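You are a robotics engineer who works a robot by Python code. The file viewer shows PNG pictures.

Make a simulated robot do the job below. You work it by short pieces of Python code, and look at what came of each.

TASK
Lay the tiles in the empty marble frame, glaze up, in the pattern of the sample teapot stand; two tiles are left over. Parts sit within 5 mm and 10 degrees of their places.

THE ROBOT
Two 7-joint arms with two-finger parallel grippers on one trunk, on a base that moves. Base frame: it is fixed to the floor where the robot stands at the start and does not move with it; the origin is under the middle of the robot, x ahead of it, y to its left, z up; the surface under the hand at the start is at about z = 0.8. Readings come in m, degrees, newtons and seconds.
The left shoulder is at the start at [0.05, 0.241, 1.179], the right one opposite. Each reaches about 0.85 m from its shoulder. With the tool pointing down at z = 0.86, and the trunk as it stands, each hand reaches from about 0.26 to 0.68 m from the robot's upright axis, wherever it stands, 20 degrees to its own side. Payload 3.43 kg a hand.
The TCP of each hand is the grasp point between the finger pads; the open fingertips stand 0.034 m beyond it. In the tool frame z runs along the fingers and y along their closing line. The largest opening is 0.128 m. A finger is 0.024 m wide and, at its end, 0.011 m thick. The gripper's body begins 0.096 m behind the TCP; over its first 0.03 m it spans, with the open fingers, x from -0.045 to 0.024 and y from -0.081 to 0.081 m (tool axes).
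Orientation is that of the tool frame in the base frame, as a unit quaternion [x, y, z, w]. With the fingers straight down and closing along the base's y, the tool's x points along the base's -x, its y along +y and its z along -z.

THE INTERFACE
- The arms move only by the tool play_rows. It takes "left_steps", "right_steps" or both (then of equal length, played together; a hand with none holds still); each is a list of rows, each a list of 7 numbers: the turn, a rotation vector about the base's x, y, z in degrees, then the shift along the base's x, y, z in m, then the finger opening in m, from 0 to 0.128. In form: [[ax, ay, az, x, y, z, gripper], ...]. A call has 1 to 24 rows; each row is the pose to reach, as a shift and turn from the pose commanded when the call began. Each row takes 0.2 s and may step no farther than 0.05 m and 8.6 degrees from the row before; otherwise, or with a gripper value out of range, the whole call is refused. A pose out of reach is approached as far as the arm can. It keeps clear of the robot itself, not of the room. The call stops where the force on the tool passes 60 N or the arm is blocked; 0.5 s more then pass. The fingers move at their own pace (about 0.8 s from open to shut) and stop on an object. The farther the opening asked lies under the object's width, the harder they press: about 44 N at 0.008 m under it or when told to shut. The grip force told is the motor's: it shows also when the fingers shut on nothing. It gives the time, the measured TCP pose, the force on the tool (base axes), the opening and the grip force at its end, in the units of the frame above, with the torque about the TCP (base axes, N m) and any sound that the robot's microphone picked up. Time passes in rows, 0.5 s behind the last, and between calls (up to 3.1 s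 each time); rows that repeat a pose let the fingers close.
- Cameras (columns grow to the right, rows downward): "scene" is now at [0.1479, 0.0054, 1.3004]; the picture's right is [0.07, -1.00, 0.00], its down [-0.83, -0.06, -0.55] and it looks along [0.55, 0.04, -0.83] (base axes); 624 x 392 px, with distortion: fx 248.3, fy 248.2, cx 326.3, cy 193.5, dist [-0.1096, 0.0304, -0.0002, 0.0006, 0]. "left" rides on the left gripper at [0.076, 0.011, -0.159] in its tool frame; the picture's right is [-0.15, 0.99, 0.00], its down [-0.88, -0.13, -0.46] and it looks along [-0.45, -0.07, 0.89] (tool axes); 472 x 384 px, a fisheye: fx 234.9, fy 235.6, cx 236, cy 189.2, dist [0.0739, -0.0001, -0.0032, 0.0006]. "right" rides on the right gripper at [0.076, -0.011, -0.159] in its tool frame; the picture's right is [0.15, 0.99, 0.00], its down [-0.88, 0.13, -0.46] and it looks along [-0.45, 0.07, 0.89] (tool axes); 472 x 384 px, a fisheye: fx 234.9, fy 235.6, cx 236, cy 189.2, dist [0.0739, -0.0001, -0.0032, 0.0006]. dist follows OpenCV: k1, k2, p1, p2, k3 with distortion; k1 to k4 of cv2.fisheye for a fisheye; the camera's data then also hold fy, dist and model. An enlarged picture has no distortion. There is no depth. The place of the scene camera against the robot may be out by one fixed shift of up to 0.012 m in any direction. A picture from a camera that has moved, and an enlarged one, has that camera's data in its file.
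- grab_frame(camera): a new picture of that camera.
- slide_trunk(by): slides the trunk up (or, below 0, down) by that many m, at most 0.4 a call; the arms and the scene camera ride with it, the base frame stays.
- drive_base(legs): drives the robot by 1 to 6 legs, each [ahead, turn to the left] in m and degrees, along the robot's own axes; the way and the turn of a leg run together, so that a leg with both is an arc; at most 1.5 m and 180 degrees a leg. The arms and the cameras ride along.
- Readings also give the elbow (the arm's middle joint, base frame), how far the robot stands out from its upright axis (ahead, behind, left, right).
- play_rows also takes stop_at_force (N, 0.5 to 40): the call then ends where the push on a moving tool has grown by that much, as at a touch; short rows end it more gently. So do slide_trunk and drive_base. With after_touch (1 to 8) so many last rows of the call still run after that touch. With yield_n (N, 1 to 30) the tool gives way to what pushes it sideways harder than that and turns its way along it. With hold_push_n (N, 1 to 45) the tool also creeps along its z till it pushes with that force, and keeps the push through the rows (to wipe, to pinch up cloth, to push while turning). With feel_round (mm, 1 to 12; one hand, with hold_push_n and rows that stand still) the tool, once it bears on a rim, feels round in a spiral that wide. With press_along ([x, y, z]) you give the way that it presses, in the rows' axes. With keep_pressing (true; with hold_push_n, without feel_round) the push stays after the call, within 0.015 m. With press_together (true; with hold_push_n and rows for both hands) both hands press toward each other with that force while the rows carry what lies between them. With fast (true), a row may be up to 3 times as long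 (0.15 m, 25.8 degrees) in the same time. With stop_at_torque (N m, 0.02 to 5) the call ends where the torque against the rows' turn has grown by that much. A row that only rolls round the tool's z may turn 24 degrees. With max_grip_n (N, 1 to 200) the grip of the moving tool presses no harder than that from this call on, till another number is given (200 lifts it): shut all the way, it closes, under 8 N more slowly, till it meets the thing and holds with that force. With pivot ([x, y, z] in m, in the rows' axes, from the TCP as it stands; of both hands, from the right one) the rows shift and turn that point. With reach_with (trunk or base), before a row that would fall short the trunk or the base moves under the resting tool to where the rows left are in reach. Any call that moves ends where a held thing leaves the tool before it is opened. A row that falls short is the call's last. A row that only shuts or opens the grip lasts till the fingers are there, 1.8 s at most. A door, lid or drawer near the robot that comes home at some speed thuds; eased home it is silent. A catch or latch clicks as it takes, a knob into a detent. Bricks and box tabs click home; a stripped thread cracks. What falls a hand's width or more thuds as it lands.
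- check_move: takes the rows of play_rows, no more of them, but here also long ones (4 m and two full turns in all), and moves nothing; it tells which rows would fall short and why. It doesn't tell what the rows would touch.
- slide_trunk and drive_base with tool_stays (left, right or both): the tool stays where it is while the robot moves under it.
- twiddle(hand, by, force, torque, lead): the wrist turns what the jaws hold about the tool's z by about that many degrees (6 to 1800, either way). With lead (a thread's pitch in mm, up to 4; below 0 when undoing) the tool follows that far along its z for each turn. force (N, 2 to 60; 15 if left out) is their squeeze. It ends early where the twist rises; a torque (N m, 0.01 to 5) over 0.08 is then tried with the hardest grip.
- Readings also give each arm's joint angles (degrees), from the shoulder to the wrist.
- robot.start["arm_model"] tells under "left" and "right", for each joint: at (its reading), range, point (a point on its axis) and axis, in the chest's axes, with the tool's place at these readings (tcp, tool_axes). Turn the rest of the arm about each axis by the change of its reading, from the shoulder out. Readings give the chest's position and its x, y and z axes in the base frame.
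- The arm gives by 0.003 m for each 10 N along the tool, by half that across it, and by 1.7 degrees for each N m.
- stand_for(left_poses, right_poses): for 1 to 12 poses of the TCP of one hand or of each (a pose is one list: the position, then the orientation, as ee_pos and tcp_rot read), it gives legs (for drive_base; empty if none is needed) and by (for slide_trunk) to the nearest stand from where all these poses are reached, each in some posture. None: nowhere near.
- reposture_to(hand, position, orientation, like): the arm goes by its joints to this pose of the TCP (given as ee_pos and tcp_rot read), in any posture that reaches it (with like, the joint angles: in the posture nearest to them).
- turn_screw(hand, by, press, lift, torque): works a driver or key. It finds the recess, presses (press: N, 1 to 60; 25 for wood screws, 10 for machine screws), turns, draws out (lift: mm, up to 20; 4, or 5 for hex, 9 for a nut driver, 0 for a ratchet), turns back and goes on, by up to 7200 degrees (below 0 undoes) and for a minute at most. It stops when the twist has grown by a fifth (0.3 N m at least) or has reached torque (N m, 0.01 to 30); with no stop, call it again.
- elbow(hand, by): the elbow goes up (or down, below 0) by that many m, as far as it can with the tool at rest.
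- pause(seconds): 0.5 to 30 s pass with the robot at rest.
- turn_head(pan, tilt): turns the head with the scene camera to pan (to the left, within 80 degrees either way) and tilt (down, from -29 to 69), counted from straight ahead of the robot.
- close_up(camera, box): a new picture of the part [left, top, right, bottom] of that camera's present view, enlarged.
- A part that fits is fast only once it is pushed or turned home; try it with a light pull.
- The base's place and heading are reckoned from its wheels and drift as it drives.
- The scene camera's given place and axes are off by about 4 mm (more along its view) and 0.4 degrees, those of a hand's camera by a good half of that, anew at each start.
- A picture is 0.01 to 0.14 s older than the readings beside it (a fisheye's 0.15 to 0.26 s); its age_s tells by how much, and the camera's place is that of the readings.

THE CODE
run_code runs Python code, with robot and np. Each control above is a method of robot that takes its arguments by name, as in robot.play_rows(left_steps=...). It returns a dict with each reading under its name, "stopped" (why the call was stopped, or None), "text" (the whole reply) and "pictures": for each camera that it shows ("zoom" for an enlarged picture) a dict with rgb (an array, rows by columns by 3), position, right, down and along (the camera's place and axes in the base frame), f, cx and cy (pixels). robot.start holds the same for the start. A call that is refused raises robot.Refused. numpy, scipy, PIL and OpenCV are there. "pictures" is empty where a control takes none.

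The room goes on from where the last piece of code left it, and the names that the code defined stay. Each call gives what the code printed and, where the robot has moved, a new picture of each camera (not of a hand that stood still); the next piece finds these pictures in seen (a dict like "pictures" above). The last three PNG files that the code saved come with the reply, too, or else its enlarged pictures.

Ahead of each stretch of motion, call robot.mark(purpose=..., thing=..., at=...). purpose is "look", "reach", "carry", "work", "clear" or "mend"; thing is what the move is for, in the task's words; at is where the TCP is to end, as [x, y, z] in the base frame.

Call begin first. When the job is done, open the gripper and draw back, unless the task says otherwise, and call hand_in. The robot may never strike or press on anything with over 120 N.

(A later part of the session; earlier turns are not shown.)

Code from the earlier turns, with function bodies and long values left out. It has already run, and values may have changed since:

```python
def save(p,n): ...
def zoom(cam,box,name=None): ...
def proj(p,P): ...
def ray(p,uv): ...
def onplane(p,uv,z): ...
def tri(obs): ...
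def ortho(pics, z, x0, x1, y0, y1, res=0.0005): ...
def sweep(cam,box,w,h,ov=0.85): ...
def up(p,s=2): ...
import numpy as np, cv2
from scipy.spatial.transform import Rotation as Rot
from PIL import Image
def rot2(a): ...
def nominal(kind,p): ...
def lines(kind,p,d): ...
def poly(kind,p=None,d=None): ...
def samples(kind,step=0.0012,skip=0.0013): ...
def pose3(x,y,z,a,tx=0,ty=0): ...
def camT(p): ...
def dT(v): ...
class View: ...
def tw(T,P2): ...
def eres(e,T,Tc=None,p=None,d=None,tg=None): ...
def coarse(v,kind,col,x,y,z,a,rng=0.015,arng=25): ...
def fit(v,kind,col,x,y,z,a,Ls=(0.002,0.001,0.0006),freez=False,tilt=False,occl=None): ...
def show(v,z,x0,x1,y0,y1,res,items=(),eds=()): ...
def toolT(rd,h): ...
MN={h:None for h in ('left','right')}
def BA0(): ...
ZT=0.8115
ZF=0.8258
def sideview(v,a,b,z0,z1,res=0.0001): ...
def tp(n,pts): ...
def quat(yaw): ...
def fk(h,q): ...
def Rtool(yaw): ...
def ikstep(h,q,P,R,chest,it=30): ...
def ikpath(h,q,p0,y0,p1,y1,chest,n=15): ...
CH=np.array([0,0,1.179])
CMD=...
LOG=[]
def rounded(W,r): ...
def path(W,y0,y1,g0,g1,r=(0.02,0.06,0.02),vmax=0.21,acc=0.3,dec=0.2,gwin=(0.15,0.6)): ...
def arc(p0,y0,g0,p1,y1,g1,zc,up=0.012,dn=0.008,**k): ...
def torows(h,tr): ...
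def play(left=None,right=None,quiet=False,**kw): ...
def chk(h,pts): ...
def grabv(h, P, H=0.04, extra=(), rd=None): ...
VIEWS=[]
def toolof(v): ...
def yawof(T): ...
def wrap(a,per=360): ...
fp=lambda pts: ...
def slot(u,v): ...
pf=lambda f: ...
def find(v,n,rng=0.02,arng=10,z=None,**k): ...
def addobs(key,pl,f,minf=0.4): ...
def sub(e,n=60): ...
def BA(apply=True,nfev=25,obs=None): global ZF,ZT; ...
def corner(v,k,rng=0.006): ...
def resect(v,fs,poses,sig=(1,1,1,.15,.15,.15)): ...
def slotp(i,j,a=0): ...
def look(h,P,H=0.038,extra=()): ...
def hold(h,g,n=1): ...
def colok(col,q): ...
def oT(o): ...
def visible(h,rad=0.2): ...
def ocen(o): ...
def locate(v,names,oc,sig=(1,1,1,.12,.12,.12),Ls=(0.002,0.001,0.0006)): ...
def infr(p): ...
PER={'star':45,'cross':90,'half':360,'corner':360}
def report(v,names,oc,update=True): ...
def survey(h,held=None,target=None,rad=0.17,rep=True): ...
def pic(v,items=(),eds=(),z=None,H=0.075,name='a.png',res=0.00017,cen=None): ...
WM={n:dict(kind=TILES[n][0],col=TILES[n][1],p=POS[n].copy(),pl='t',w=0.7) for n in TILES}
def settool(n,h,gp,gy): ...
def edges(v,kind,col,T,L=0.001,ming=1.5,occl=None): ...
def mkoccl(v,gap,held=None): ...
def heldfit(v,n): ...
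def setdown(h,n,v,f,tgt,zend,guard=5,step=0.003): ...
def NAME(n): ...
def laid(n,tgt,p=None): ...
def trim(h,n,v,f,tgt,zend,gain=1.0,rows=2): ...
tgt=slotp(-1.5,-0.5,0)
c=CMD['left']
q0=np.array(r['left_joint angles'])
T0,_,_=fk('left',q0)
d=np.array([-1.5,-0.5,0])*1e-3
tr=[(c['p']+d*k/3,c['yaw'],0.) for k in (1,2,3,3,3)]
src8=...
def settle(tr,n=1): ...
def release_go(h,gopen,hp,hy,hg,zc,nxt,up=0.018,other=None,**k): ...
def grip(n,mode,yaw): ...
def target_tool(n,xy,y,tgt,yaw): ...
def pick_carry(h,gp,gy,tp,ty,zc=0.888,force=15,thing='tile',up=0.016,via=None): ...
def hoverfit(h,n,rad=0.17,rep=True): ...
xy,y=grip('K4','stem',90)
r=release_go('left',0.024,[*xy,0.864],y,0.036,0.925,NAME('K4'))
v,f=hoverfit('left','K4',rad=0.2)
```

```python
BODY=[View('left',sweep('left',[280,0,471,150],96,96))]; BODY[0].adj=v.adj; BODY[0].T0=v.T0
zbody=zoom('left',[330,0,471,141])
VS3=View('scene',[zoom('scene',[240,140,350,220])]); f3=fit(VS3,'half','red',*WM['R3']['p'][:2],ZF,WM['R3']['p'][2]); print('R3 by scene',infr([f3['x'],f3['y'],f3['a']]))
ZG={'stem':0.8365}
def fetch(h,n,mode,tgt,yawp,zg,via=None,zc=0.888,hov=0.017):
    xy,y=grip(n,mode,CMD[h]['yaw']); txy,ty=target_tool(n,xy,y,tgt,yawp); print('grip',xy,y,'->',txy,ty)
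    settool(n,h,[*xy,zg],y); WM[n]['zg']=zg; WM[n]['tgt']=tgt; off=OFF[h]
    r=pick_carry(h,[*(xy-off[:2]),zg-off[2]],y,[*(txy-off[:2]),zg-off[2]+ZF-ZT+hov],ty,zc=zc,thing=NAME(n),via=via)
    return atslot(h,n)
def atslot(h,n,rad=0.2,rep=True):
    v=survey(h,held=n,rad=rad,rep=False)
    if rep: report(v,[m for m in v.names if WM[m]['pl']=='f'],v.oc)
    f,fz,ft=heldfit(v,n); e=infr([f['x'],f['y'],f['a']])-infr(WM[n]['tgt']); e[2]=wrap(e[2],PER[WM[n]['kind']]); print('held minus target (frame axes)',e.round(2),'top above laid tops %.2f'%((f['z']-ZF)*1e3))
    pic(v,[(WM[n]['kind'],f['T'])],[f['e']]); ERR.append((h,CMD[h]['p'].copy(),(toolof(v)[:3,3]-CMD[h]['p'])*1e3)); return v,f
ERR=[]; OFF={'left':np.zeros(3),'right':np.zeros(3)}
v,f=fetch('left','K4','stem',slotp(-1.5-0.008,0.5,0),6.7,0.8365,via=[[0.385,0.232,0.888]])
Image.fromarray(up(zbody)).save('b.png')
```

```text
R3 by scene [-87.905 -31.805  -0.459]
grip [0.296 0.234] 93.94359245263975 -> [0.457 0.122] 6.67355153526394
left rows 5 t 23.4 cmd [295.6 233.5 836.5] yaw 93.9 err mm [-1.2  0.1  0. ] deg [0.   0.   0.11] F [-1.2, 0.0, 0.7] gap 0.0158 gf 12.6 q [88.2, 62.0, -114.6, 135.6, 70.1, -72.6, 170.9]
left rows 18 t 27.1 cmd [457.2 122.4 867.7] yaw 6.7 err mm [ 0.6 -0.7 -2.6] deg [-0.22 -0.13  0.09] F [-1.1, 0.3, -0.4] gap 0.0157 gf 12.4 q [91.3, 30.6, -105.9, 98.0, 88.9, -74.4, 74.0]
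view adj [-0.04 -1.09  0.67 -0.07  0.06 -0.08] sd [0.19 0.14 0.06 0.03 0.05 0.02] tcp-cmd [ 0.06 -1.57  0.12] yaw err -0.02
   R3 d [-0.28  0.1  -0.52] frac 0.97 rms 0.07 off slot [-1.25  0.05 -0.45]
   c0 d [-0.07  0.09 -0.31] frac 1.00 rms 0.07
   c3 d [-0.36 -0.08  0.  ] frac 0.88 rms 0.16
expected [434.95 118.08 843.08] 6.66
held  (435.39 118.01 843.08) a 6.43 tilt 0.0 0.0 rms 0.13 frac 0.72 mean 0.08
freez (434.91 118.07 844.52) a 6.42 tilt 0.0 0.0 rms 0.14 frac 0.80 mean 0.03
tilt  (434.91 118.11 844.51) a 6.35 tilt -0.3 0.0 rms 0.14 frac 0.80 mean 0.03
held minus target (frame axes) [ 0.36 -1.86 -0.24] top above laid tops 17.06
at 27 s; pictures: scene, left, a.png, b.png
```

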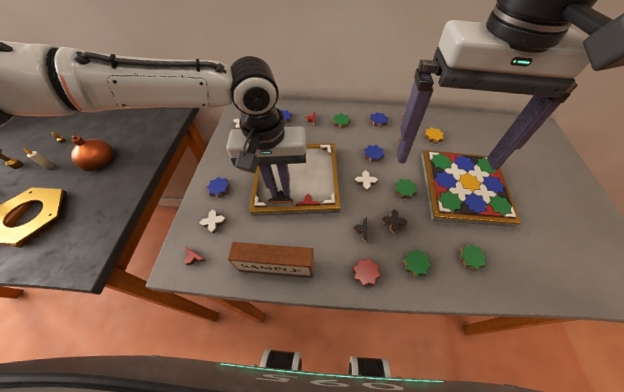

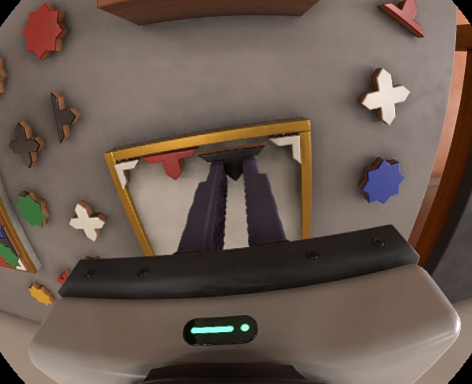

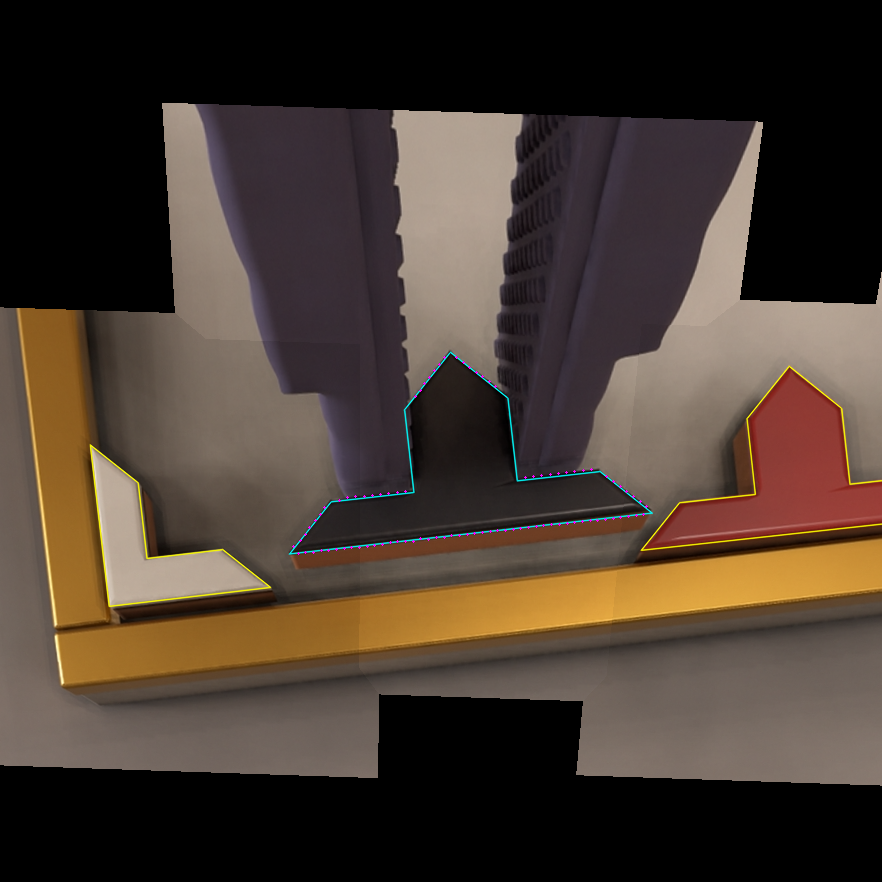

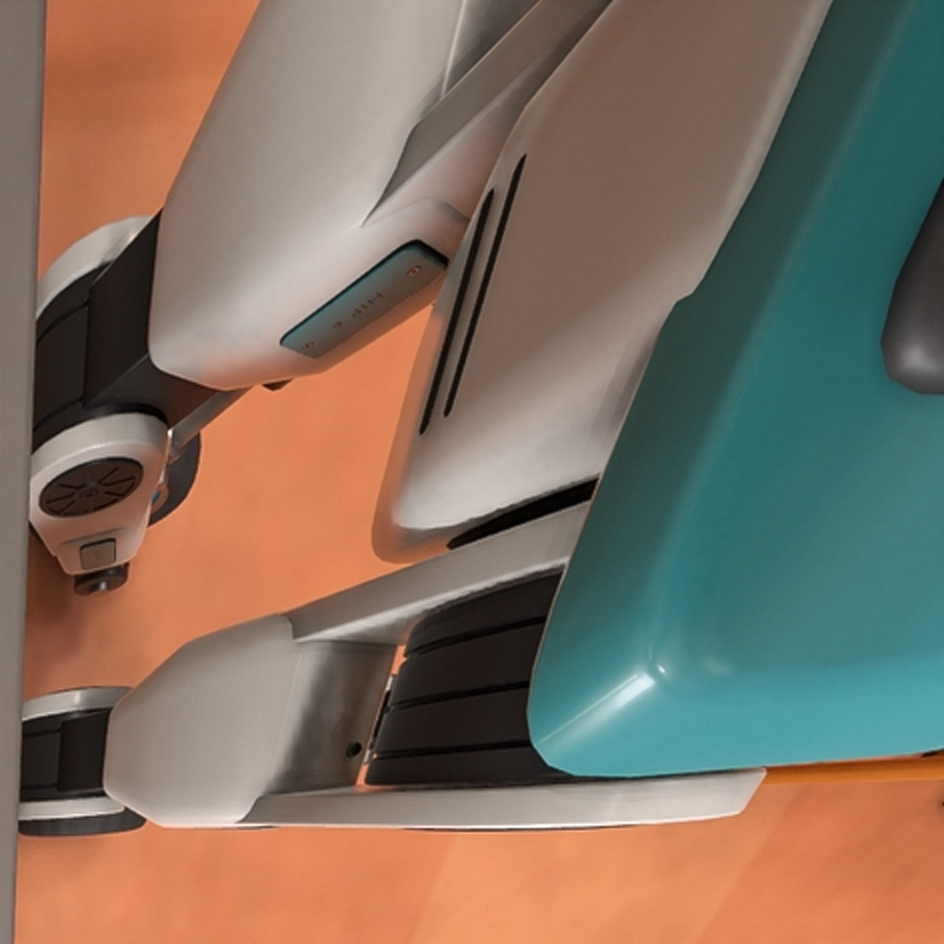

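```python
last=None
for u in VIEWS:
    if u.cam!='left': continue
    Tc=camT(u.base)@np.linalg.inv(MN['left']); c=u.cmd
    er=Rot.from_matrix(Tc[:3,:3]@Rtool(c['yaw']).T).as_rotvec(degrees=True); Tl=toolof(u); el=Rot.from_matrix(Tl[:3,:3]@Rtool(c['yaw']).T).as_rotvec(degrees=True)
    print(u.rd['clock'],(c['p']*1e3).round(1),'cam',((Tc[:3,3]-c['p'])*1e3).round(2),er.round(2),'loc',((Tl[:3,3]-c['p'])*1e3).round(2),el.round(2),'rd',((np.array(u.rd['left_ee_pos'])-c['p'])*1e3).round(1),u.rd['chest position'])
for rr in LOG: 
    T,_,_=fk('left',rr['left_joint angles']); print(rr['clock'],((T[:3,3]+CH)*1e3).round(1),rr['left_joint angles'],rr['right_joint angles'],rr['right_ee_pos'],rr['robot x, y, heading'])
```

```text
2.5 [375.5 127.  872. ] cam [-0.21 -1.28 -0.61] [-0.29 -0.12 -0.03] loc [-0.21 -1.28 -0.61] [-0.29 -0.12 -0.03] rd [-0.4 -0.1  0.4] [0.0004, 0.0005, 1.1796]
2.5 [375.5 127.  872. ] cam [-0.21 -1.28 -0.61] [-0.29 -0.12 -0.03] loc [-0.21 -1.28 -0.61] [-0.29 -0.12 -0.03] rd [-0.4 -0.1  0.4] [0.0004, 0.0005, 1.1796]
3.7 [375.5 127.  872. ] cam [-0.19 -1.18 -0.4 ] [-0.29 -0.13 -0.03] loc [-0.19 -1.18 -0.4 ] [-0.29 -0.13 -0.03] rd [-0.5  0.   0.5] [0.0004, 0.0005, 1.1796]
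3.7 [375.5 127.  872. ] cam [-0.19 -1.18 -0.4 ] [-0.29 -0.13 -0.03] loc [-0.7  -0.99 -0.28] [-0.25 -0.13 -0.1 ] rd [-0.5  0.   0.5] [0.0004, 0.0005, 1.1796]
5.1 [376.8 181.  860. ] cam [-1.25  0.23 -2.17] [-0.19 -0.22  0.21] loc [-1.25  0.23 -2.17] [-0.19 -0.22  0.21] rd [-1.   1.1 -2.1] [0.0005, 0.0001, 1.1792]
5.1 [376.8 181.  860. ] cam [-1.25  0.23 -2.17] [-0.19 -0.22  0.21] loc [-0.19  0.27 -1.05] [-0.19 -0.27  0.16] rd [-1.   1.1 -2.1] [0.0005, 0.0001, 1.1792]
10.6 [464.6  62.9 868. ] cam [-0.44 -1.21 -0.28] [-0.3  -0.08  0.35] loc [-0.16 -0.42 -0.1 ] [-0.3  -0.08  0.35] rd [-0.9 -1.4 -2. ] [-0.0004, 0.0013, 1.1813]
10.6 [464.6  62.9 868. ] cam [-0.44 -1.21 -0.28] [-0.3  -0.08  0.35] loc [-0.93 -0.76 -0.49] [-0.04  0.16  0.27] rd [-0.9 -1.4 -2. ] [-0.0004, 0.0013, 1.1813]
10.6 [464.6  62.9 868. ] cam [-0.44 -1.21 -0.28] [-0.3  -0.08  0.35] loc [-0.9  -0.75 -0.47] [-0.06  0.15  0.27] rd [-0.9 -1.4 -2. ] [-0.0004, 0.0013, 1.1813]
12.5 [465.7  63.7 851.2] cam [ 0.41  0.58 -0.17] [-0.24 -0.23  0.3 ] loc [-0.46  0.13  0.02] [-0.31 -0.2   0.27] rd [ 1.3 -0.3 -0.4] [-0.0003, 0.0012, 1.1808]
13.1 [465.   62.9 850.7] cam [-0.95 -1.6   0.43] [-0.19 -0.09  0.39] loc [ 0.61 -0.38 -0.29] [-0.29 -0.19  0.36] rd [-0.3 -1.5  0.1] [-0.0003, 0.0012, 1.1808]
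13.6 [465.   62.9 850.7] cam [-1.07 -1.63  0.42] [-0.19 -0.08  0.37] loc [-0.37 -0.99 -0.27] [-0.31 -0.2   0.33] rd [-0.4 -1.5  0.1] [-0.0003, 0.0012, 1.1808]
14.7 [464.9  63.8 850.9] cam [1.46 0.09 0.7 ] [-0.21 -0.06  0.48] loc [ 0.67  0.26 -0.55] [-0.32 -0.18  0.38] rd [ 0.4  0.7 -0.3] [-0.0003, 0.0012, 1.1808]
15.8 [463.4  63.3 850.9] cam [ 1.25 -0.64 -0.49] [-0.34 -0.21  0.37] loc [ 0.13 -0.39 -0.74] [-0.3  -0.22  0.41] rd [ 0.9 -2.1 -1.7] [-0.0003, 0.0012, 1.1808]
20.4 [295.5 233.6 864. ] cam [ 0.9  -0.96  0.97] [-0.04 -0.22 -0.05] loc [ 0.59 -0.42  0.96] [-0.09 -0.16 -0.07] rd [-0.3  0.1  1.4] [0.0011, -0.0011, 1.1795]
27.1 [457.2 122.4 867.7] cam [ 0.76 -0.52 -1.35] [-0.33 -0.25  0.06] loc [ 0.06 -1.57  0.12] [-0.4  -0.19 -0.02] rd [ 0.6 -0.7 -2.6] [-0.0007, 0.0006, 1.1809]
2.5 [374.8 126.3 870.1] [91.7, 36.7, -106.2, 117.3, 84.1, -75.7, 100.3] [100.1, 40.8, -80.6, 109.2, -77.3, 102.4, -109.6] [0.4089, -0.1613, 1.0601] [-0.0006, -0.0025, 0.2]
3.7 [374.2 126.1 870.1] [91.7, 36.7, -106.2, 117.4, 84.1, -75.7, 100.3] [100.1, 40.8, -80.6, 109.2, -77.3, 102.4, -109.6] [0.4089, -0.1611, 1.0601] [-0.0006, -0.0025, 0.2]
5.1 [376.1 181.8 858.2] [92.0, 46.5, -109.3, 119.6, 82.1, -73.7, 96.8] [100.3, 40.8, -80.5, 109.0, -77.1, 102.6, -109.6] [0.409, -0.1611, 1.0602] [-0.0006, -0.0025, 0.2]
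8.5 [377.  180.5 836.3] [89.2, 45.5, -110.3, 118.0, 79.2, -71.8, 97.1] [100.3, 40.8, -80.5, 109.0, -77.1, 102.6, -109.6] [0.4089, -0.1611, 1.0601] [-0.0006, -0.0025, 0.2]
10.6 [463.1  62.3 863.2] [89.0, 20.5, -103.1, 90.8, 88.9, -76.4, 77.5] [99.9, 40.9, -80.7, 109.3, -77.5, 102.2, -109.6] [0.4089, -0.161, 1.0602] [-0.0006, -0.0025, 0.2]
12.5 [465.5  63.8 847.7] [88.2, 20.1, -104.9, 89.6, 88.4, -74.2, 75.9] [100.0, 40.9, -80.7, 109.2, -77.4, 102.3, -109.6] [0.409, -0.1611, 1.0602] [-0.0006, -0.0025, 0.2]
13.1 [464.5  62.6 847.7] [88.2, 19.9, -104.9, 89.7, 88.3, -74.3, 76.2] [100.0, 40.9, -80.7, 109.2, -77.4, 102.3, -109.6] [0.4089, -0.1611, 1.0601] [-0.0006, -0.0025, 0.2]
13.6 [464.5  62.6 847.7] [88.2, 19.9, -104.9, 89.7, 88.3, -74.3, 76.2] [100.0, 40.9, -80.7, 109.3, -77.4, 102.3, -109.6] [0.4089, -0.1611, 1.0601] [-0.0006, -0.0025, 0.2]
14.7 [465.5  64.8 847.7] [88.2, 20.2, -104.9, 89.7, 88.3, -74.3, 75.9] [100.0, 40.9, -80.7, 109.3, -77.4, 102.3, -109.6] [0.4089, -0.1612, 1.0601] [-0.0006, -0.0025, 0.2]
15.8 [463.6  63.6 847. ] [88.1, 20.1, -104.9, 90.0, 88.1, -74.3, 76.3] [100.0, 40.9, -80.7, 109.3, -77.4, 102.3, -109.6] [0.4089, -0.1611, 1.0601] [-0.0006, -0.0025, 0.2]
16.4 [463.6  63.6 847. ] [88.1, 20.1, -104.9, 90.0, 88.1, -74.3, 75.8] [100.0, 40.9, -80.7, 109.3, -77.4, 102.3, -109.6] [0.4089, -0.1611, 1.0601] [-0.0006, -0.0025, 0.2]
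20.4 [295.9 233.9 865.3] [92.3, 63.5, -111.7, 137.7, 75.8, -76.1, 169.9] [100.3, 40.8, -80.5, 109.1, -77.1, 102.5, -109.6] [0.4089, -0.1611, 1.0601] [-0.0006, -0.0025, 0.2]
23.4 [294.  233.5 833.6] [88.2, 62.0, -114.6, 135.6, 70.1, -72.6, 170.9] [100.0, 40.8, -80.7, 109.2, -77.4, 102.3, -109.6] [0.4089, -0.1611, 1.0601] [-0.0006, -0.0025, 0.2]
27.1 [457.2 121.7 864.6] [91.3, 30.6, -105.9, 98.0, 88.9, -74.4, 74.0] [100.1, 40.8, -80.6, 109.2, -77.3, 102.4, -109.6] [0.409, -0.1611, 1.0601] [-0.0006, -0.0025, 0.2]
at 27 s; pictures: none, as the robot has not moved
```

```python
def lower(h,n,d,da,zend,guard=5,step=0.003):
    c=CMD[h]; xy=c['p'][:2]+np.array(d)*1e-3; y=c['yaw']+da; z0=c['p'][2]
    robot.mark(purpose='carry',thing=NAME(n),at=[float(xy[0]),float(xy[1]),float(zend)])
    zs=[z0-0.0008,z0-0.002]; k=int(np.ceil((zs[-1]-zend-0.001)/step)); zs+=list(np.linspace(zs[-1],zend+0.001,k+1)[1:])+[zend]
    return play(**{h:settle([(np.array([*xy,z]),y,0.) for z in zs])},stop_at_force=guard)
def upd(n,v,f): WM[n]['inhand']=np.linalg.inv(toolof(v))@f['T']
upd('K4',v,f)
r=lower('left','K4',[-0.6,0.75],0.2,0.8511)
v,f=atslot('left','K4')
```

```text
left rows 9 t 29.1 cmd [456.6 123.2 851.1] yaw 6.9 err mm [-0.2  0.9 -0.1] deg [-0.22 -0.24 -0.11] F [0.5, -0.6, -0.4] gap 0.0157 gf 11.8 q [90.8, 30.4, -107.9, 97.6, 88.2, -72.2, 74.1]
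view adj [ 0.08  1.34 -0.14 -0.1   0.   -0.02] sd [0.15 0.13 0.05 0.03 0.04 0.01] tcp-cmd [ 0.14  0.99 -0.41] yaw err -0.18
   R3 d [-0.04 -0.01 -0.04] frac 0.99 rms 0.07 off slot [-1.29  0.05 -0.5 ]
   c0 d [ 0.01  0.05 -0.15] frac 1.00 rms 0.08
   c3 d [-0.44 -0.13 -0.07] frac 0.88 rms 0.16
expected [434.89 121.31 825.93] 6.47
held  (435.21 121.15 825.93) a 6.81 tilt 0.0 0.0 rms 0.10 frac 0.76 mean 0.01
freez (435.55 121.27 824.80) a 6.82 tilt 0.0 0.0 rms 0.08 frac 0.79 mean 0.02
tilt  (434.20 120.64 829.44) a 8.14 tilt 3.4 3.4 rms 0.08 frac 0.79 mean 0.01
held minus target (frame axes) [0.55 1.28 0.13] top above laid tops -0.08
at 29 s; pictures: scene, left, a.png
```

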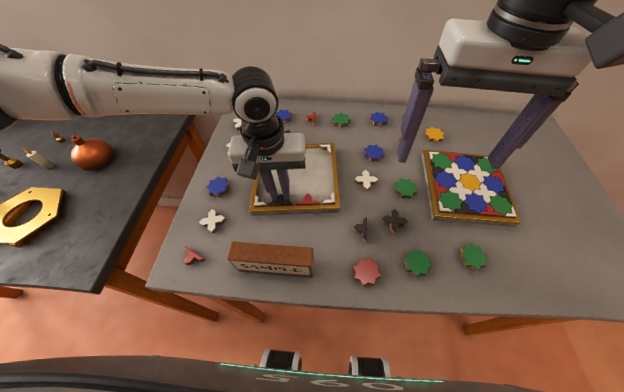

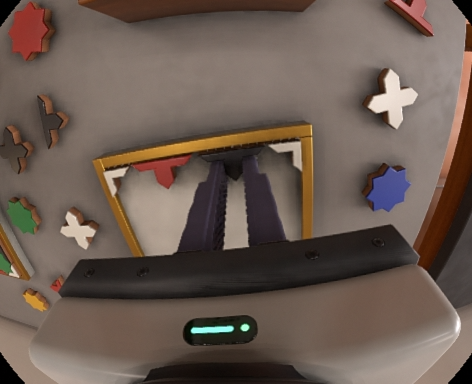

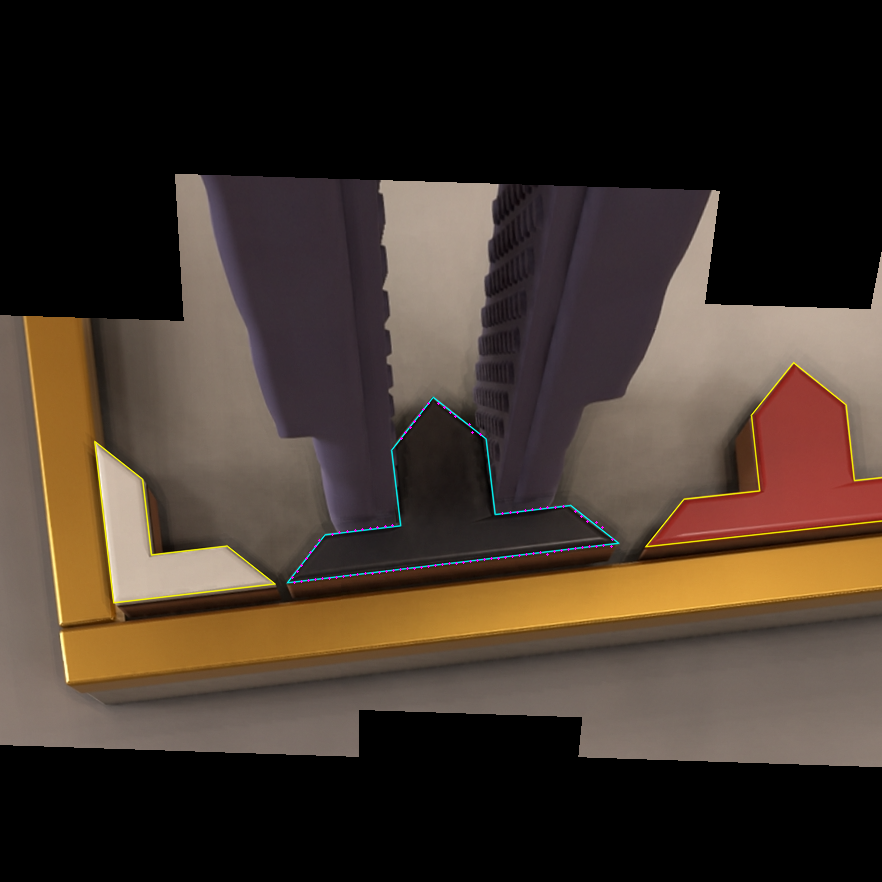

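```python
def fkerr(h,r=None):
    r=LOG[-1] if r is None else r; T,_,_=fk(h,r[h+'_joint angles']); return ((T[:3,3]+CH-CMD[h]['p'])*1e3).round(2)
print('fk',fkerr('left'))
r=play(left=hold('left',0.,2)); print('fk',fkerr('left'))
v,f=atslot('left','K4',rep=False)
```

```text
fk [ 0.16  0.91 -0.79]
left rows 2 t 29.6 cmd [456.6 123.2 851.1] yaw 6.9 err mm [-0.3  0.8 -0.1] deg [-0.22 -0.24 -0.11] F [-0.7, -0.2, -0.2] gap 0.0157 gf 12.0 q [90.8, 30.4, -107.9, 97.6, 88.2, -72.2, 74.1]
fk [ 0.16  0.91 -0.79]
view adj [ 0.14  1.1  -0.12 -0.13  0.04 -0.01] sd [0.15 0.13 0.06 0.03 0.04 0.01] tcp-cmd [ 0.03  0.63 -0.44] yaw err -0.19
expected [434.76 120.93 825.92] 6.46
held  (435.07 120.81 825.92) a 6.82 tilt 0.0 0.0 rms 0.11 frac 0.79 mean -0.01
freez (435.46 120.91 824.68) a 6.82 tilt 0.0 0.0 rms 0.09 frac 0.80 mean 0.02
tilt  (435.56 121.00 824.31) a 6.58 tilt -0.8 -0.5 rms 0.09 frac 0.79 mean 0.03
held minus target (frame axes) [0.37 0.96 0.15] top above laid tops -0.09
at 30 s; pictures: scene, a.png
```

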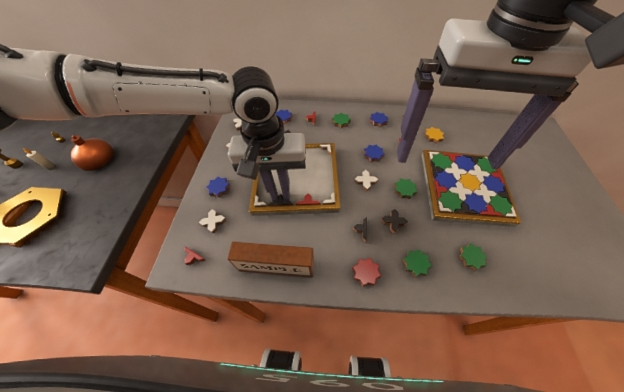

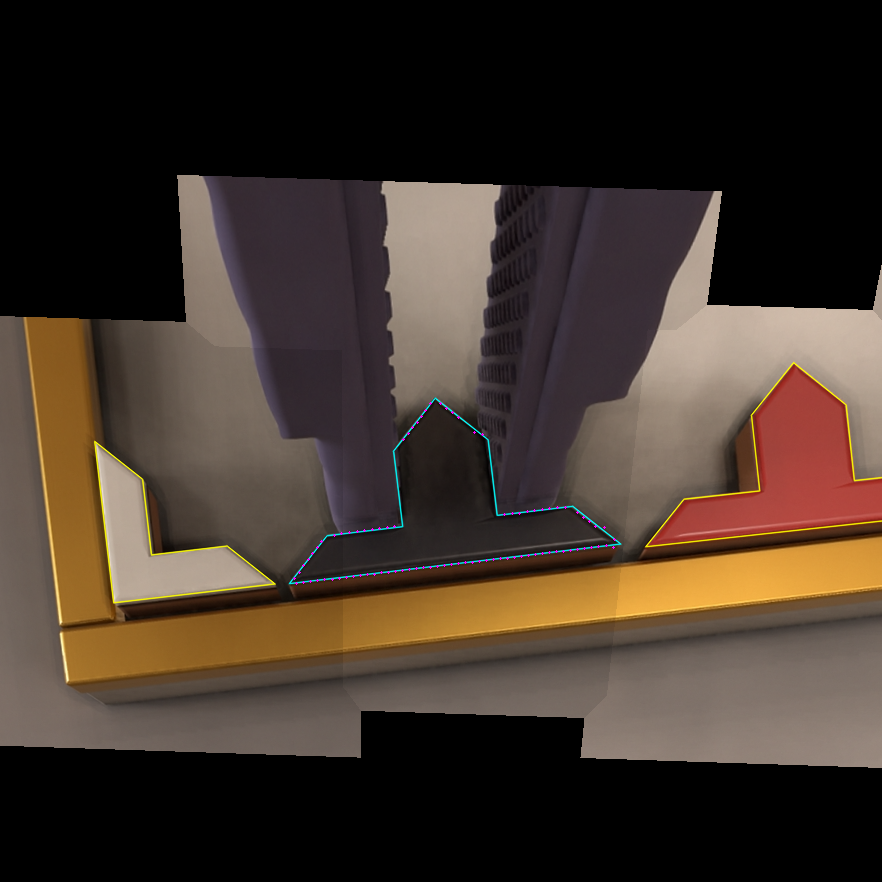

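```python
def nudge(h,n,d,da=0,dz=0,rows=2,ns=3):
    c=CMD[h]; d=np.array([d[0],d[1],dz])*1e-3; p=c['p'].copy(); y=c['yaw']
    r=play(**{h:settle([(p+d*k/rows,y+da*k/rows,0.) for k in range(1,rows+1)],ns)}); print('fk',fkerr(h)); return r
r=nudge('left','K4',[-0.15,-0.5])
v,f=atslot('left','K4',rep=False)
```

```text
left rows 5 t 30.7 cmd [456.4 122.7 851.1] yaw 6.9 err mm [ 0.1  1.2 -0.4] deg [-0.22 -0.24 -0.11] F [-0.8, -0.8, 0.1] gap 0.0157 gf 12.1 q [90.7, 30.2, -107.8, 97.5, 88.2, -72.3, 74.2]
fk [ 0.04  0.17 -0.97]
view adj [ 0.36  0.54 -0.44 -0.05  0.02 -0.06] sd [0.16 0.12 0.05 0.02 0.04 0.01] tcp-cmd [ 0.23  0.03 -0.55] yaw err -0.18
expected [434.82 119.84 825.79] 6.47
held  (435.13 119.74 825.79) a 6.76 tilt 0.0 0.0 rms 0.10 frac 0.79 mean -0.01
freez (435.44 119.83 824.80) a 6.77 tilt 0.0 0.0 rms 0.08 frac 0.78 mean 0.02
tilt  (435.58 120.03 824.24) a 6.22 tilt -1.9 -0.5 rms 0.06 frac 0.72 mean 0.01
held minus target (frame axes) [ 0.31 -0.11  0.09] top above laid tops -0.22
at 31 s; pictures: scene, a.png
```

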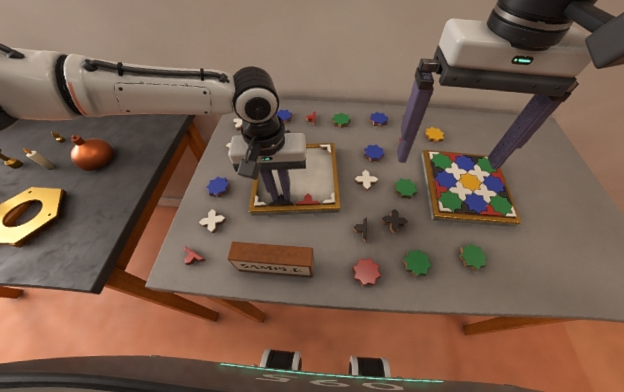

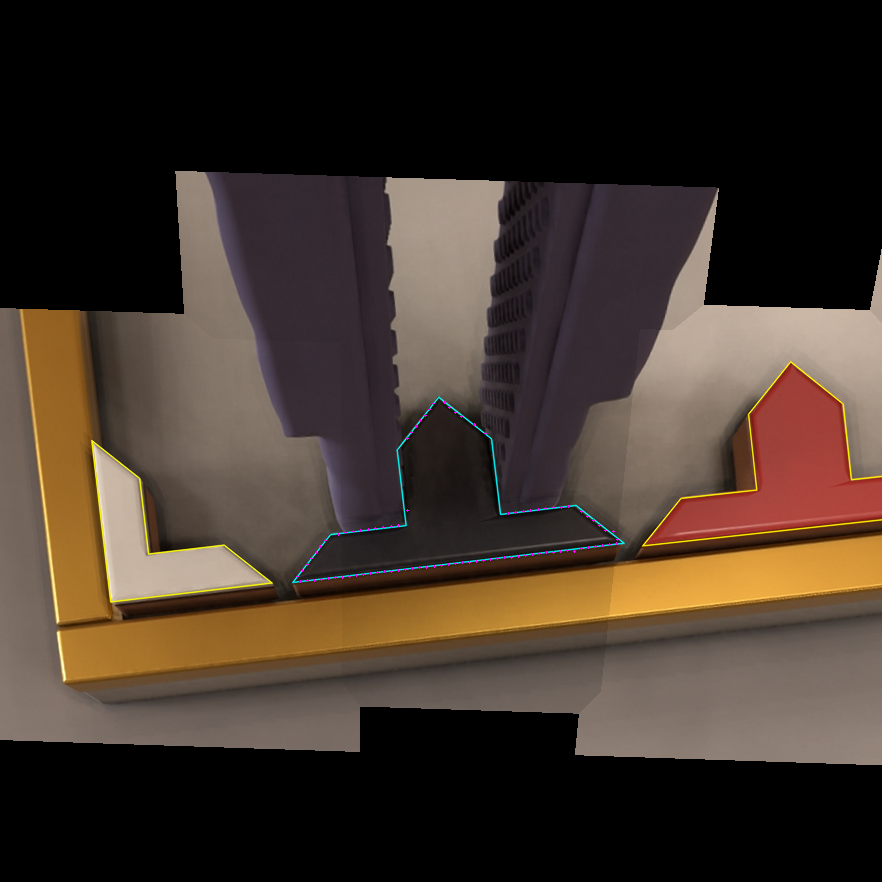

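```python
def release_go(h,gopen,hp,hy,hg,zc,nxt,up=0.018,other=None,**k):
    c=CMD[h]; p=c['p'].copy()
    robot.mark(purpose='clear',thing='laid tile',at=[float(p[0]),float(p[1]),float(p[2]+up)])
    r=play(**{h:hold(h,gopen,1)},quiet=True); print('opened',r[h+'_finger_gap'],r['clock'])
    robot.mark(purpose='reach',thing=nxt,at=list(map(float,hp)))
    kw={h:settle(arc(p,c['yaw'],gopen,hp,hy,hg,zc,up=up,**k))}
    if other: kw.update(other)
    return play(**kw)
def done(n,f): laid(n,WM[n]['slot0'],[f['x'],f['y'],f['a']])
WM['K4']['slot0']=slotp(-1.5,0.5,0); done('K4',f); WM['R3']['slot']=slotp(-1.5,-0.5,0)
xy,y=grip('R4','stem',-20); print(xy,y)
r=release_go('left',0.024,[*xy,0.866],y,0.040,0.915,NAME('R4'))
print(fkerr('left'))
v,f=hoverfit('left','R4',rad=0.2)
```

```text
[0.295 0.294] -23.80000000000001
opened 0.0245 31.5
left rows 13 t 34.3 cmd [295.4 294.4 866. ] yaw -23.8 err mm [-0.2 -0.5  0.6] deg [ 0.   0.  -0.1] F [0.0, -0.4, -0.5] gap 0.0392 gf 0.0 q [97.6, 76.7, -116.2, 136.8, 77.4, -75.9, 37.4]
[-0.17 -1.05  2.91]
view adj [ 0.55 -0.24  0.33 -0.01 -0.04 -0.03] sd [0.39 0.44 0.55 0.11 0.1  0.08] tcp-cmd [ 0.74 -0.94  0.52] yaw err -0.12
R4 coarse 0.90 (315.97 285.27 811.81) a 156.34 tilt 0.0 0.0 rms 0.08 frac 0.68 mean 0.00 was [316.  285.3 156.2]
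at 34 s; pictures: scene, left, a.png
```

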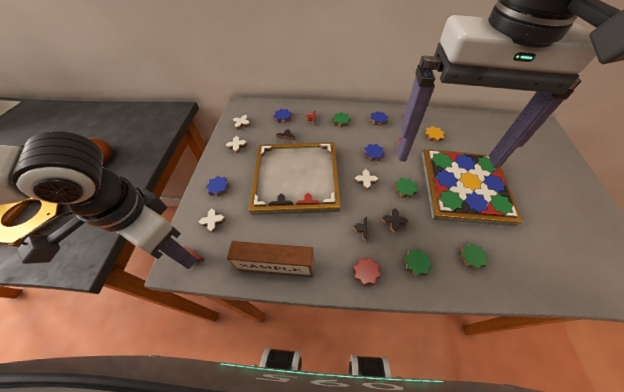

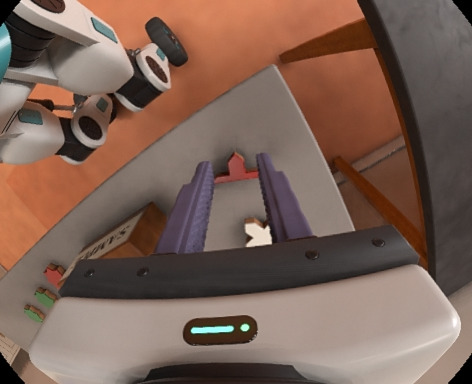

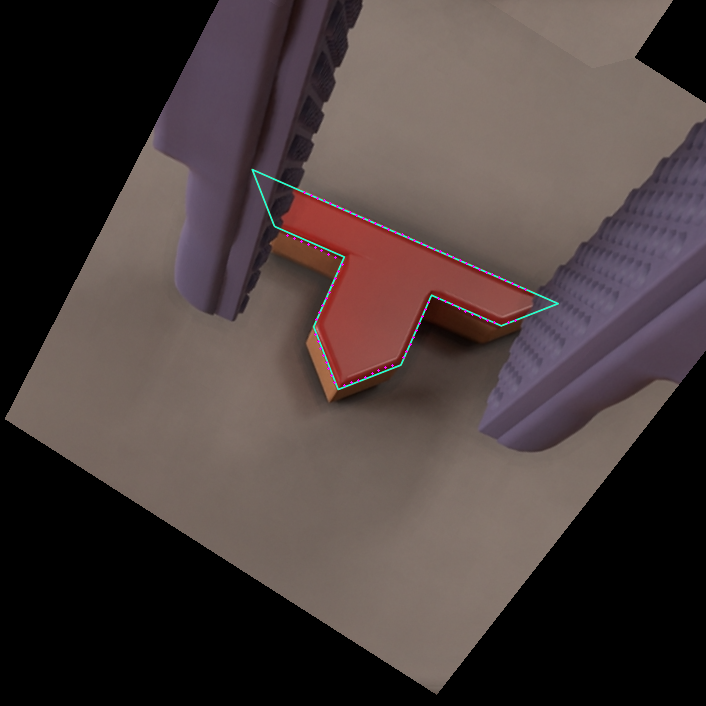

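```python
zbody2=zoom('left',[0,0,170,170]); vb2=View('left',[zbody2]); vb2.adj=v.adj; vb2.T0=v.T0
src8b=src8[src8.index('def pick_carry'):src8.index('def hoverfit')].replace('settle(t2)','settle(t2,3)'); exec(src8b)
def fetch(h,n,mode,slot0,yawp,zg,via=None,zc=0.888,hov=0.017,out_=0.0):
    tgt=slot0.copy(); tgt[:2]-=rot2(slot0[2])@[out_,0]; WM[n]['slot0']=slot0
    xy,y=grip(n,mode,CMD[h]['yaw']); txy,ty=target_tool(n,xy,y,tgt,yawp); print('grip',xy,y,'->',txy,ty)
    settool(n,h,[*xy,zg],y); WM[n]['zg']=zg; WM[n]['tgt']=tgt; off=OFF[h]
    r=pick_carry(h,[*(xy-off[:2]),zg-off[2]],y,[*(txy-off[:2]),zg-off[2]+ZF-ZT+hov],ty,zc=zc,thing=NAME(n),via=via); print('fk',fkerr(h))
    return atslot(h,n)
OFF['left']=np.array([0.0001,-0.0003,-0.0003])
v,f=fetch('left','R4','stem',slotp(-0.5,1.5,-90),96,0.8365,out_=0.0004)
Image.fromarray(up(zbody2)).save('b.png')
```

```text
grip [0.295 0.294] -23.663273875497055 -> [0.49  0.164] 96.67355153526398
left rows 6 t 37.7 cmd [295.3 294.6 836.8] yaw -23.7 err mm [-0.4  0.6 -0.6] deg [-0.11  0.02  0.23] F [-0.4, -0.3, -0.5] gap 0.0151 gf 11.7 q [93.0, 75.4, -118.2, 134.8, 72.3, -71.8, 38.6]
left rows 23 t 42.4 cmd [490.4 164.8 868. ] yaw 96.7 err mm [-0.1 -0.1 -0.1] deg [-0.23 -0.26  0.14] F [0.2, -0.3, 0.1] gap 0.015 gf 12.6 q [91.6, 34.2, -105.9, 92.2, 90.7, -74.7, 154.4]
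fk [-0.62 -0.35 -0.58]
view adj [ 0.02 -0.32 -0.17 -0.07  0.01 -0.  ] sd [0.22 0.23 0.14 0.06 0.05 0.02] tcp-cmd [ 0.06 -0.48 -0.3 ] yaw err 0.14
   R3 d [ 0.03  0.11 -0.08] frac 0.94 rms 0.04 off slot [-1.21  0.16 -0.53]
   K4 d [-0.78 -0.25  0.01] frac 0.65 rms 0.12 off slot [-0.97 -0.28  0.1 ]
   c2 d [ 0.03 -0.14 -0.05] frac 0.96 rms 0.08
   c3 d [-0.06  0.04 -0.06] frac 0.81 rms 0.09
expected [487.87 186.55 842.92] -83.18
held  (488.01 187.36 842.92) a -83.40 tilt 0.0 0.0 rms 0.02 frac 0.15 mean -0.01
freez (487.93 188.52 839.94) a -83.00 tilt 0.0 0.0 rms 0.04 frac 0.16 mean -0.01
tilt  (488.80 187.21 842.74) a -84.88 tilt -1.0 -8.5 rms 0.09 frac 0.21 mean -0.00
held minus target (frame axes) [ 0.21  0.51 -0.07] top above laid tops 16.90
at 42 s; pictures: scene, left, a.png, b.png
```

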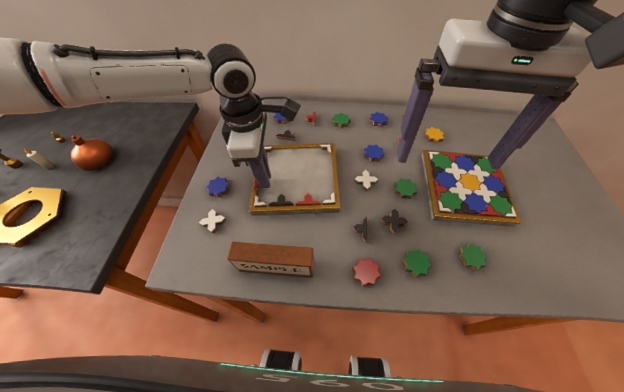

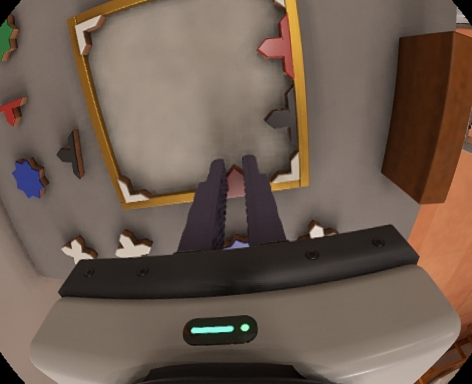

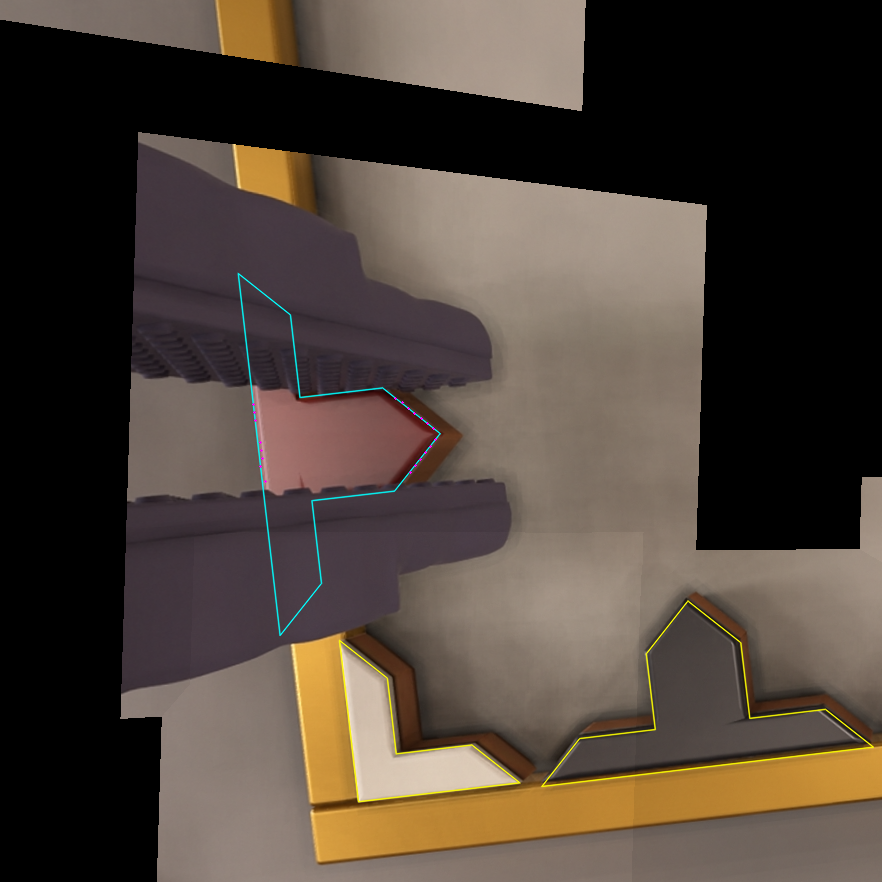

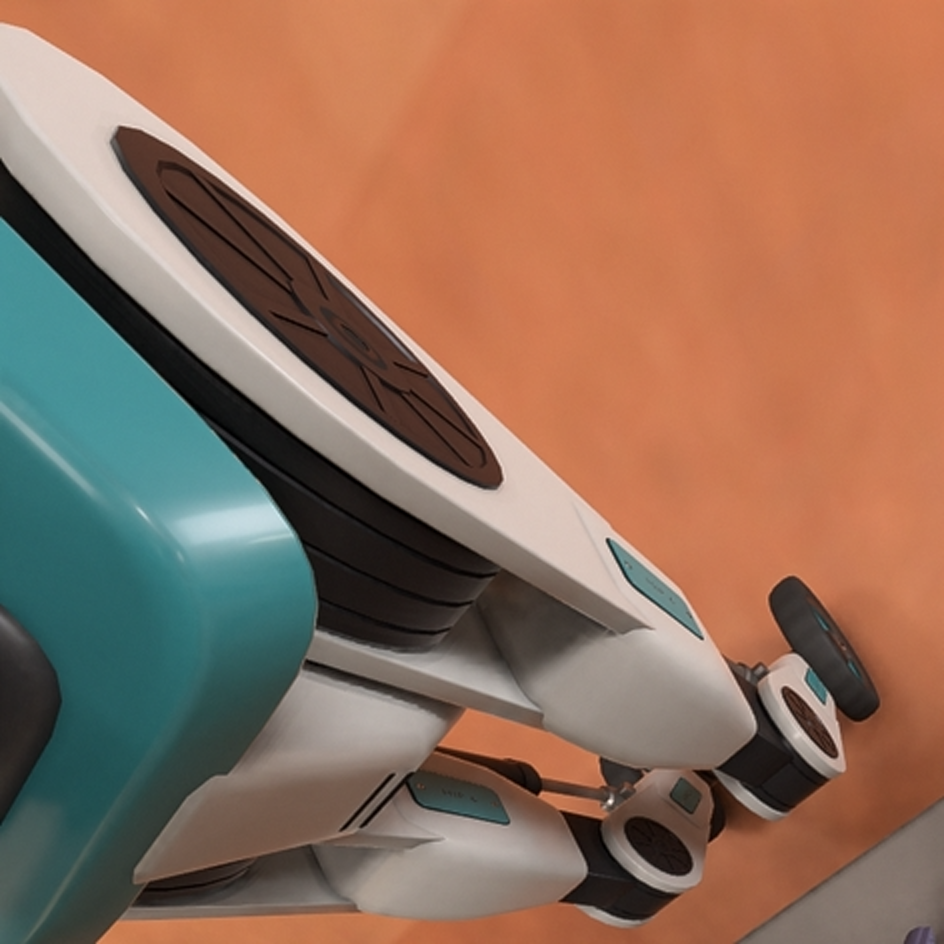

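```python
def lower(h,n,d,da,zend,guard=5,step=0.003,ns=3):
    c=CMD[h]; xy=c['p'][:2]+np.array(d)*1e-3; y=c['yaw']+da; z0=c['p'][2]
    robot.mark(purpose='carry',thing=NAME(n),at=[float(xy[0]),float(xy[1]),float(zend)])
    zs=[z0-0.0008,z0-0.002]; k=int(np.ceil((zs[-1]-zend-0.002)/step)); zs+=list(np.linspace(zs[-1],zend+0.002,k+1)[1:])+[zend+0.0006,zend]
    r=play(**{h:settle([(np.array([*xy,z]),y,0.) for z in zs],ns)},stop_at_force=guard); print('fk',fkerr(h)); return r
upd('R4',v,f)
r=lower('left','R4',[-0.1,-0.35],0.0,0.8513)
v,f=atslot('left','R4')
```

```text
left rows 12 t 45.0 cmd [490.3 164.4 851.3] yaw 96.7 err mm [ 1.4  0.4 -1.2] deg [-0.23 -0.26  0.14] F [-0.7, 0.0, 0.2] gap 0.015 gf 12.2 q [89.7, 33.7, -106.3, 91.2, 89.3, -73.2, 154.4]
fk [ 0.15 -0.5  -0.5 ]
view adj [ 0.19 -0.47 -0.16 -0.03  0.01 -0.03] sd [0.21 0.32 0.17 0.09 0.05 0.03] tcp-cmd [ 0.34 -0.72 -0.36] yaw err 0.14
   R3 d [ 0.03  0.03 -0.03] frac 0.93 rms 0.03 off slot [-1.21  0.08 -0.48]
   K4 d [ 0.05  0.08 -0.08] frac 0.63 rms 0.10 off slot [-0.91 -0.21  0.02]
   c2 d [ 0.   -0.08 -0.07] frac 0.95 rms 0.10
   c3 d [-0.07  0.02 -0.12] frac 0.77 rms 0.11
expected [488.19 186.8  826.18] -83.41
held  (488.34 186.77 826.18) a -83.85 tilt 0.0 0.0 rms 0.04 frac 0.17 mean -0.03
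freez (488.17 187.08 825.45) a -83.36 tilt 0.0 0.0 rms 0.02 frac 0.17 mean 0.00
tilt  (487.94 185.92 827.48) a -82.99 tilt -1.9 0.5 rms 0.02 frac 0.16 mean 0.00
held minus target (frame axes) [ 0.46 -0.12 -0.52] top above laid tops 0.16
at 45 s; pictures: scene, left, a.png
```

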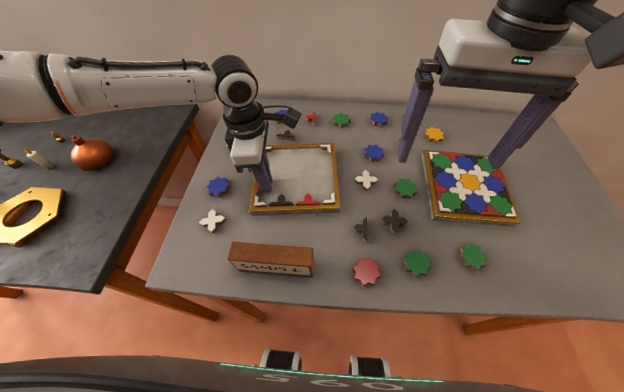

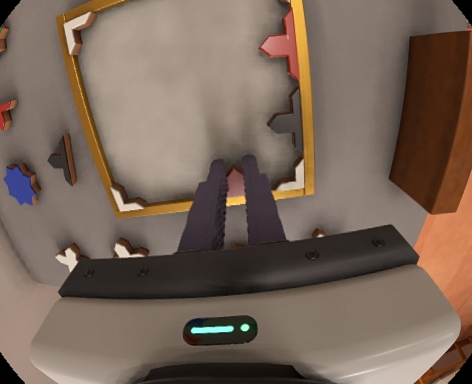

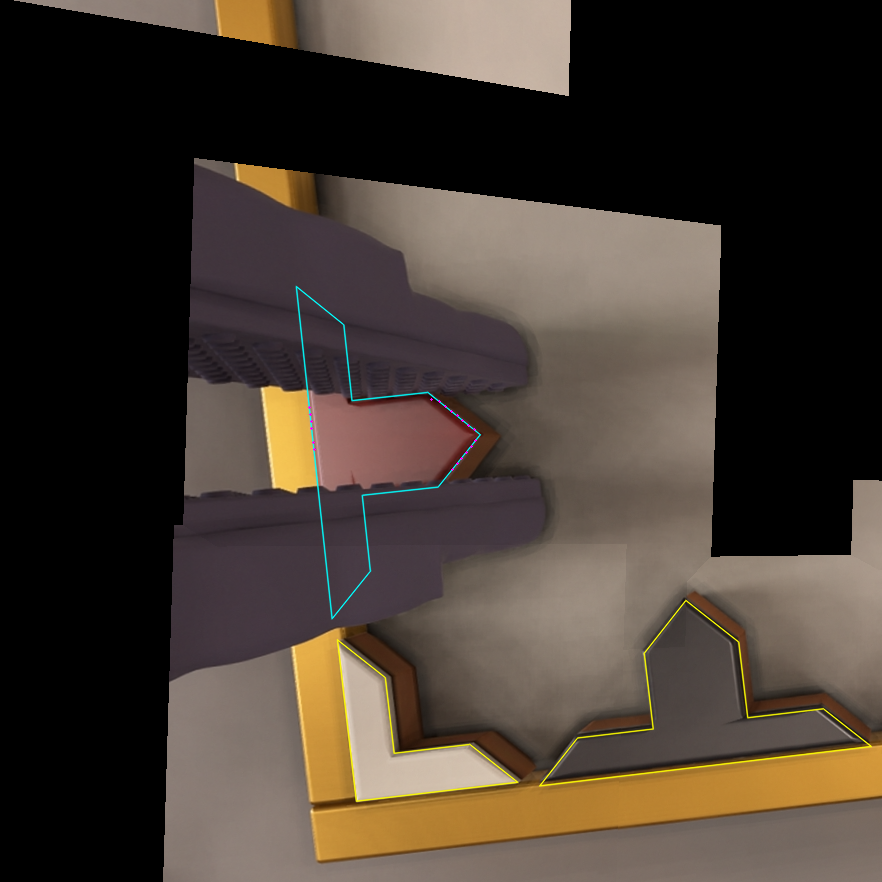

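```python
laid('R4',WM['R4']['slot0'],[0.48819,0.1869,-83.4])
xy,y=grip('W3','cross',70); print(xy,y)
r=release_go('left',0.024,[*xy,0.864],y,0.058,0.885,NAME('W3'))
print(fkerr('left'))
v,f=hoverfit('left','W3',rad=0.2)
```

```text
[0.392 0.271] 61.56448547418978
opened 0.0246 45.8
left rows 11 t 48.2 cmd [392.2 271.2 864. ] yaw 61.6 err mm [ 0.6  1.  -1.8] deg [-0.12  0.2   0.28] F [0.4, -1.0, 0.0] gap 0.0581 gf 0.1 q [94.4, 60.6, -110.2, 116.9, 84.6, -74.4, 118.5]
[0.97 0.16 2.74]
view adj [ 0.57 -0.3   0.29  0.05 -0.   -0.17] sd [0.35 0.35 0.19 0.08 0.1  0.04] tcp-cmd [ 1.32 -0.53  0.06] yaw err 0.20
W3 coarse 1.00 (392.18 271.15 811.81) a 16.51 tilt 0.0 0.0 rms 0.10 frac 0.95 mean 0.00 was [392.178 271.159  16.564]
   R4 d [ 0.02 -0.5  -0.07] frac 1.00 rms 0.06 off slot [ 0.29 -0.07 -0.15]
   K4 d [0.43 0.06 0.09] frac 0.84 rms 0.10 off slot [-0.54 -0.26  0.19]
   c3 d [-0.03  0.08 -0.28] frac 1.00 rms 0.10
at 48 s; pictures: scene, left, a.png
```

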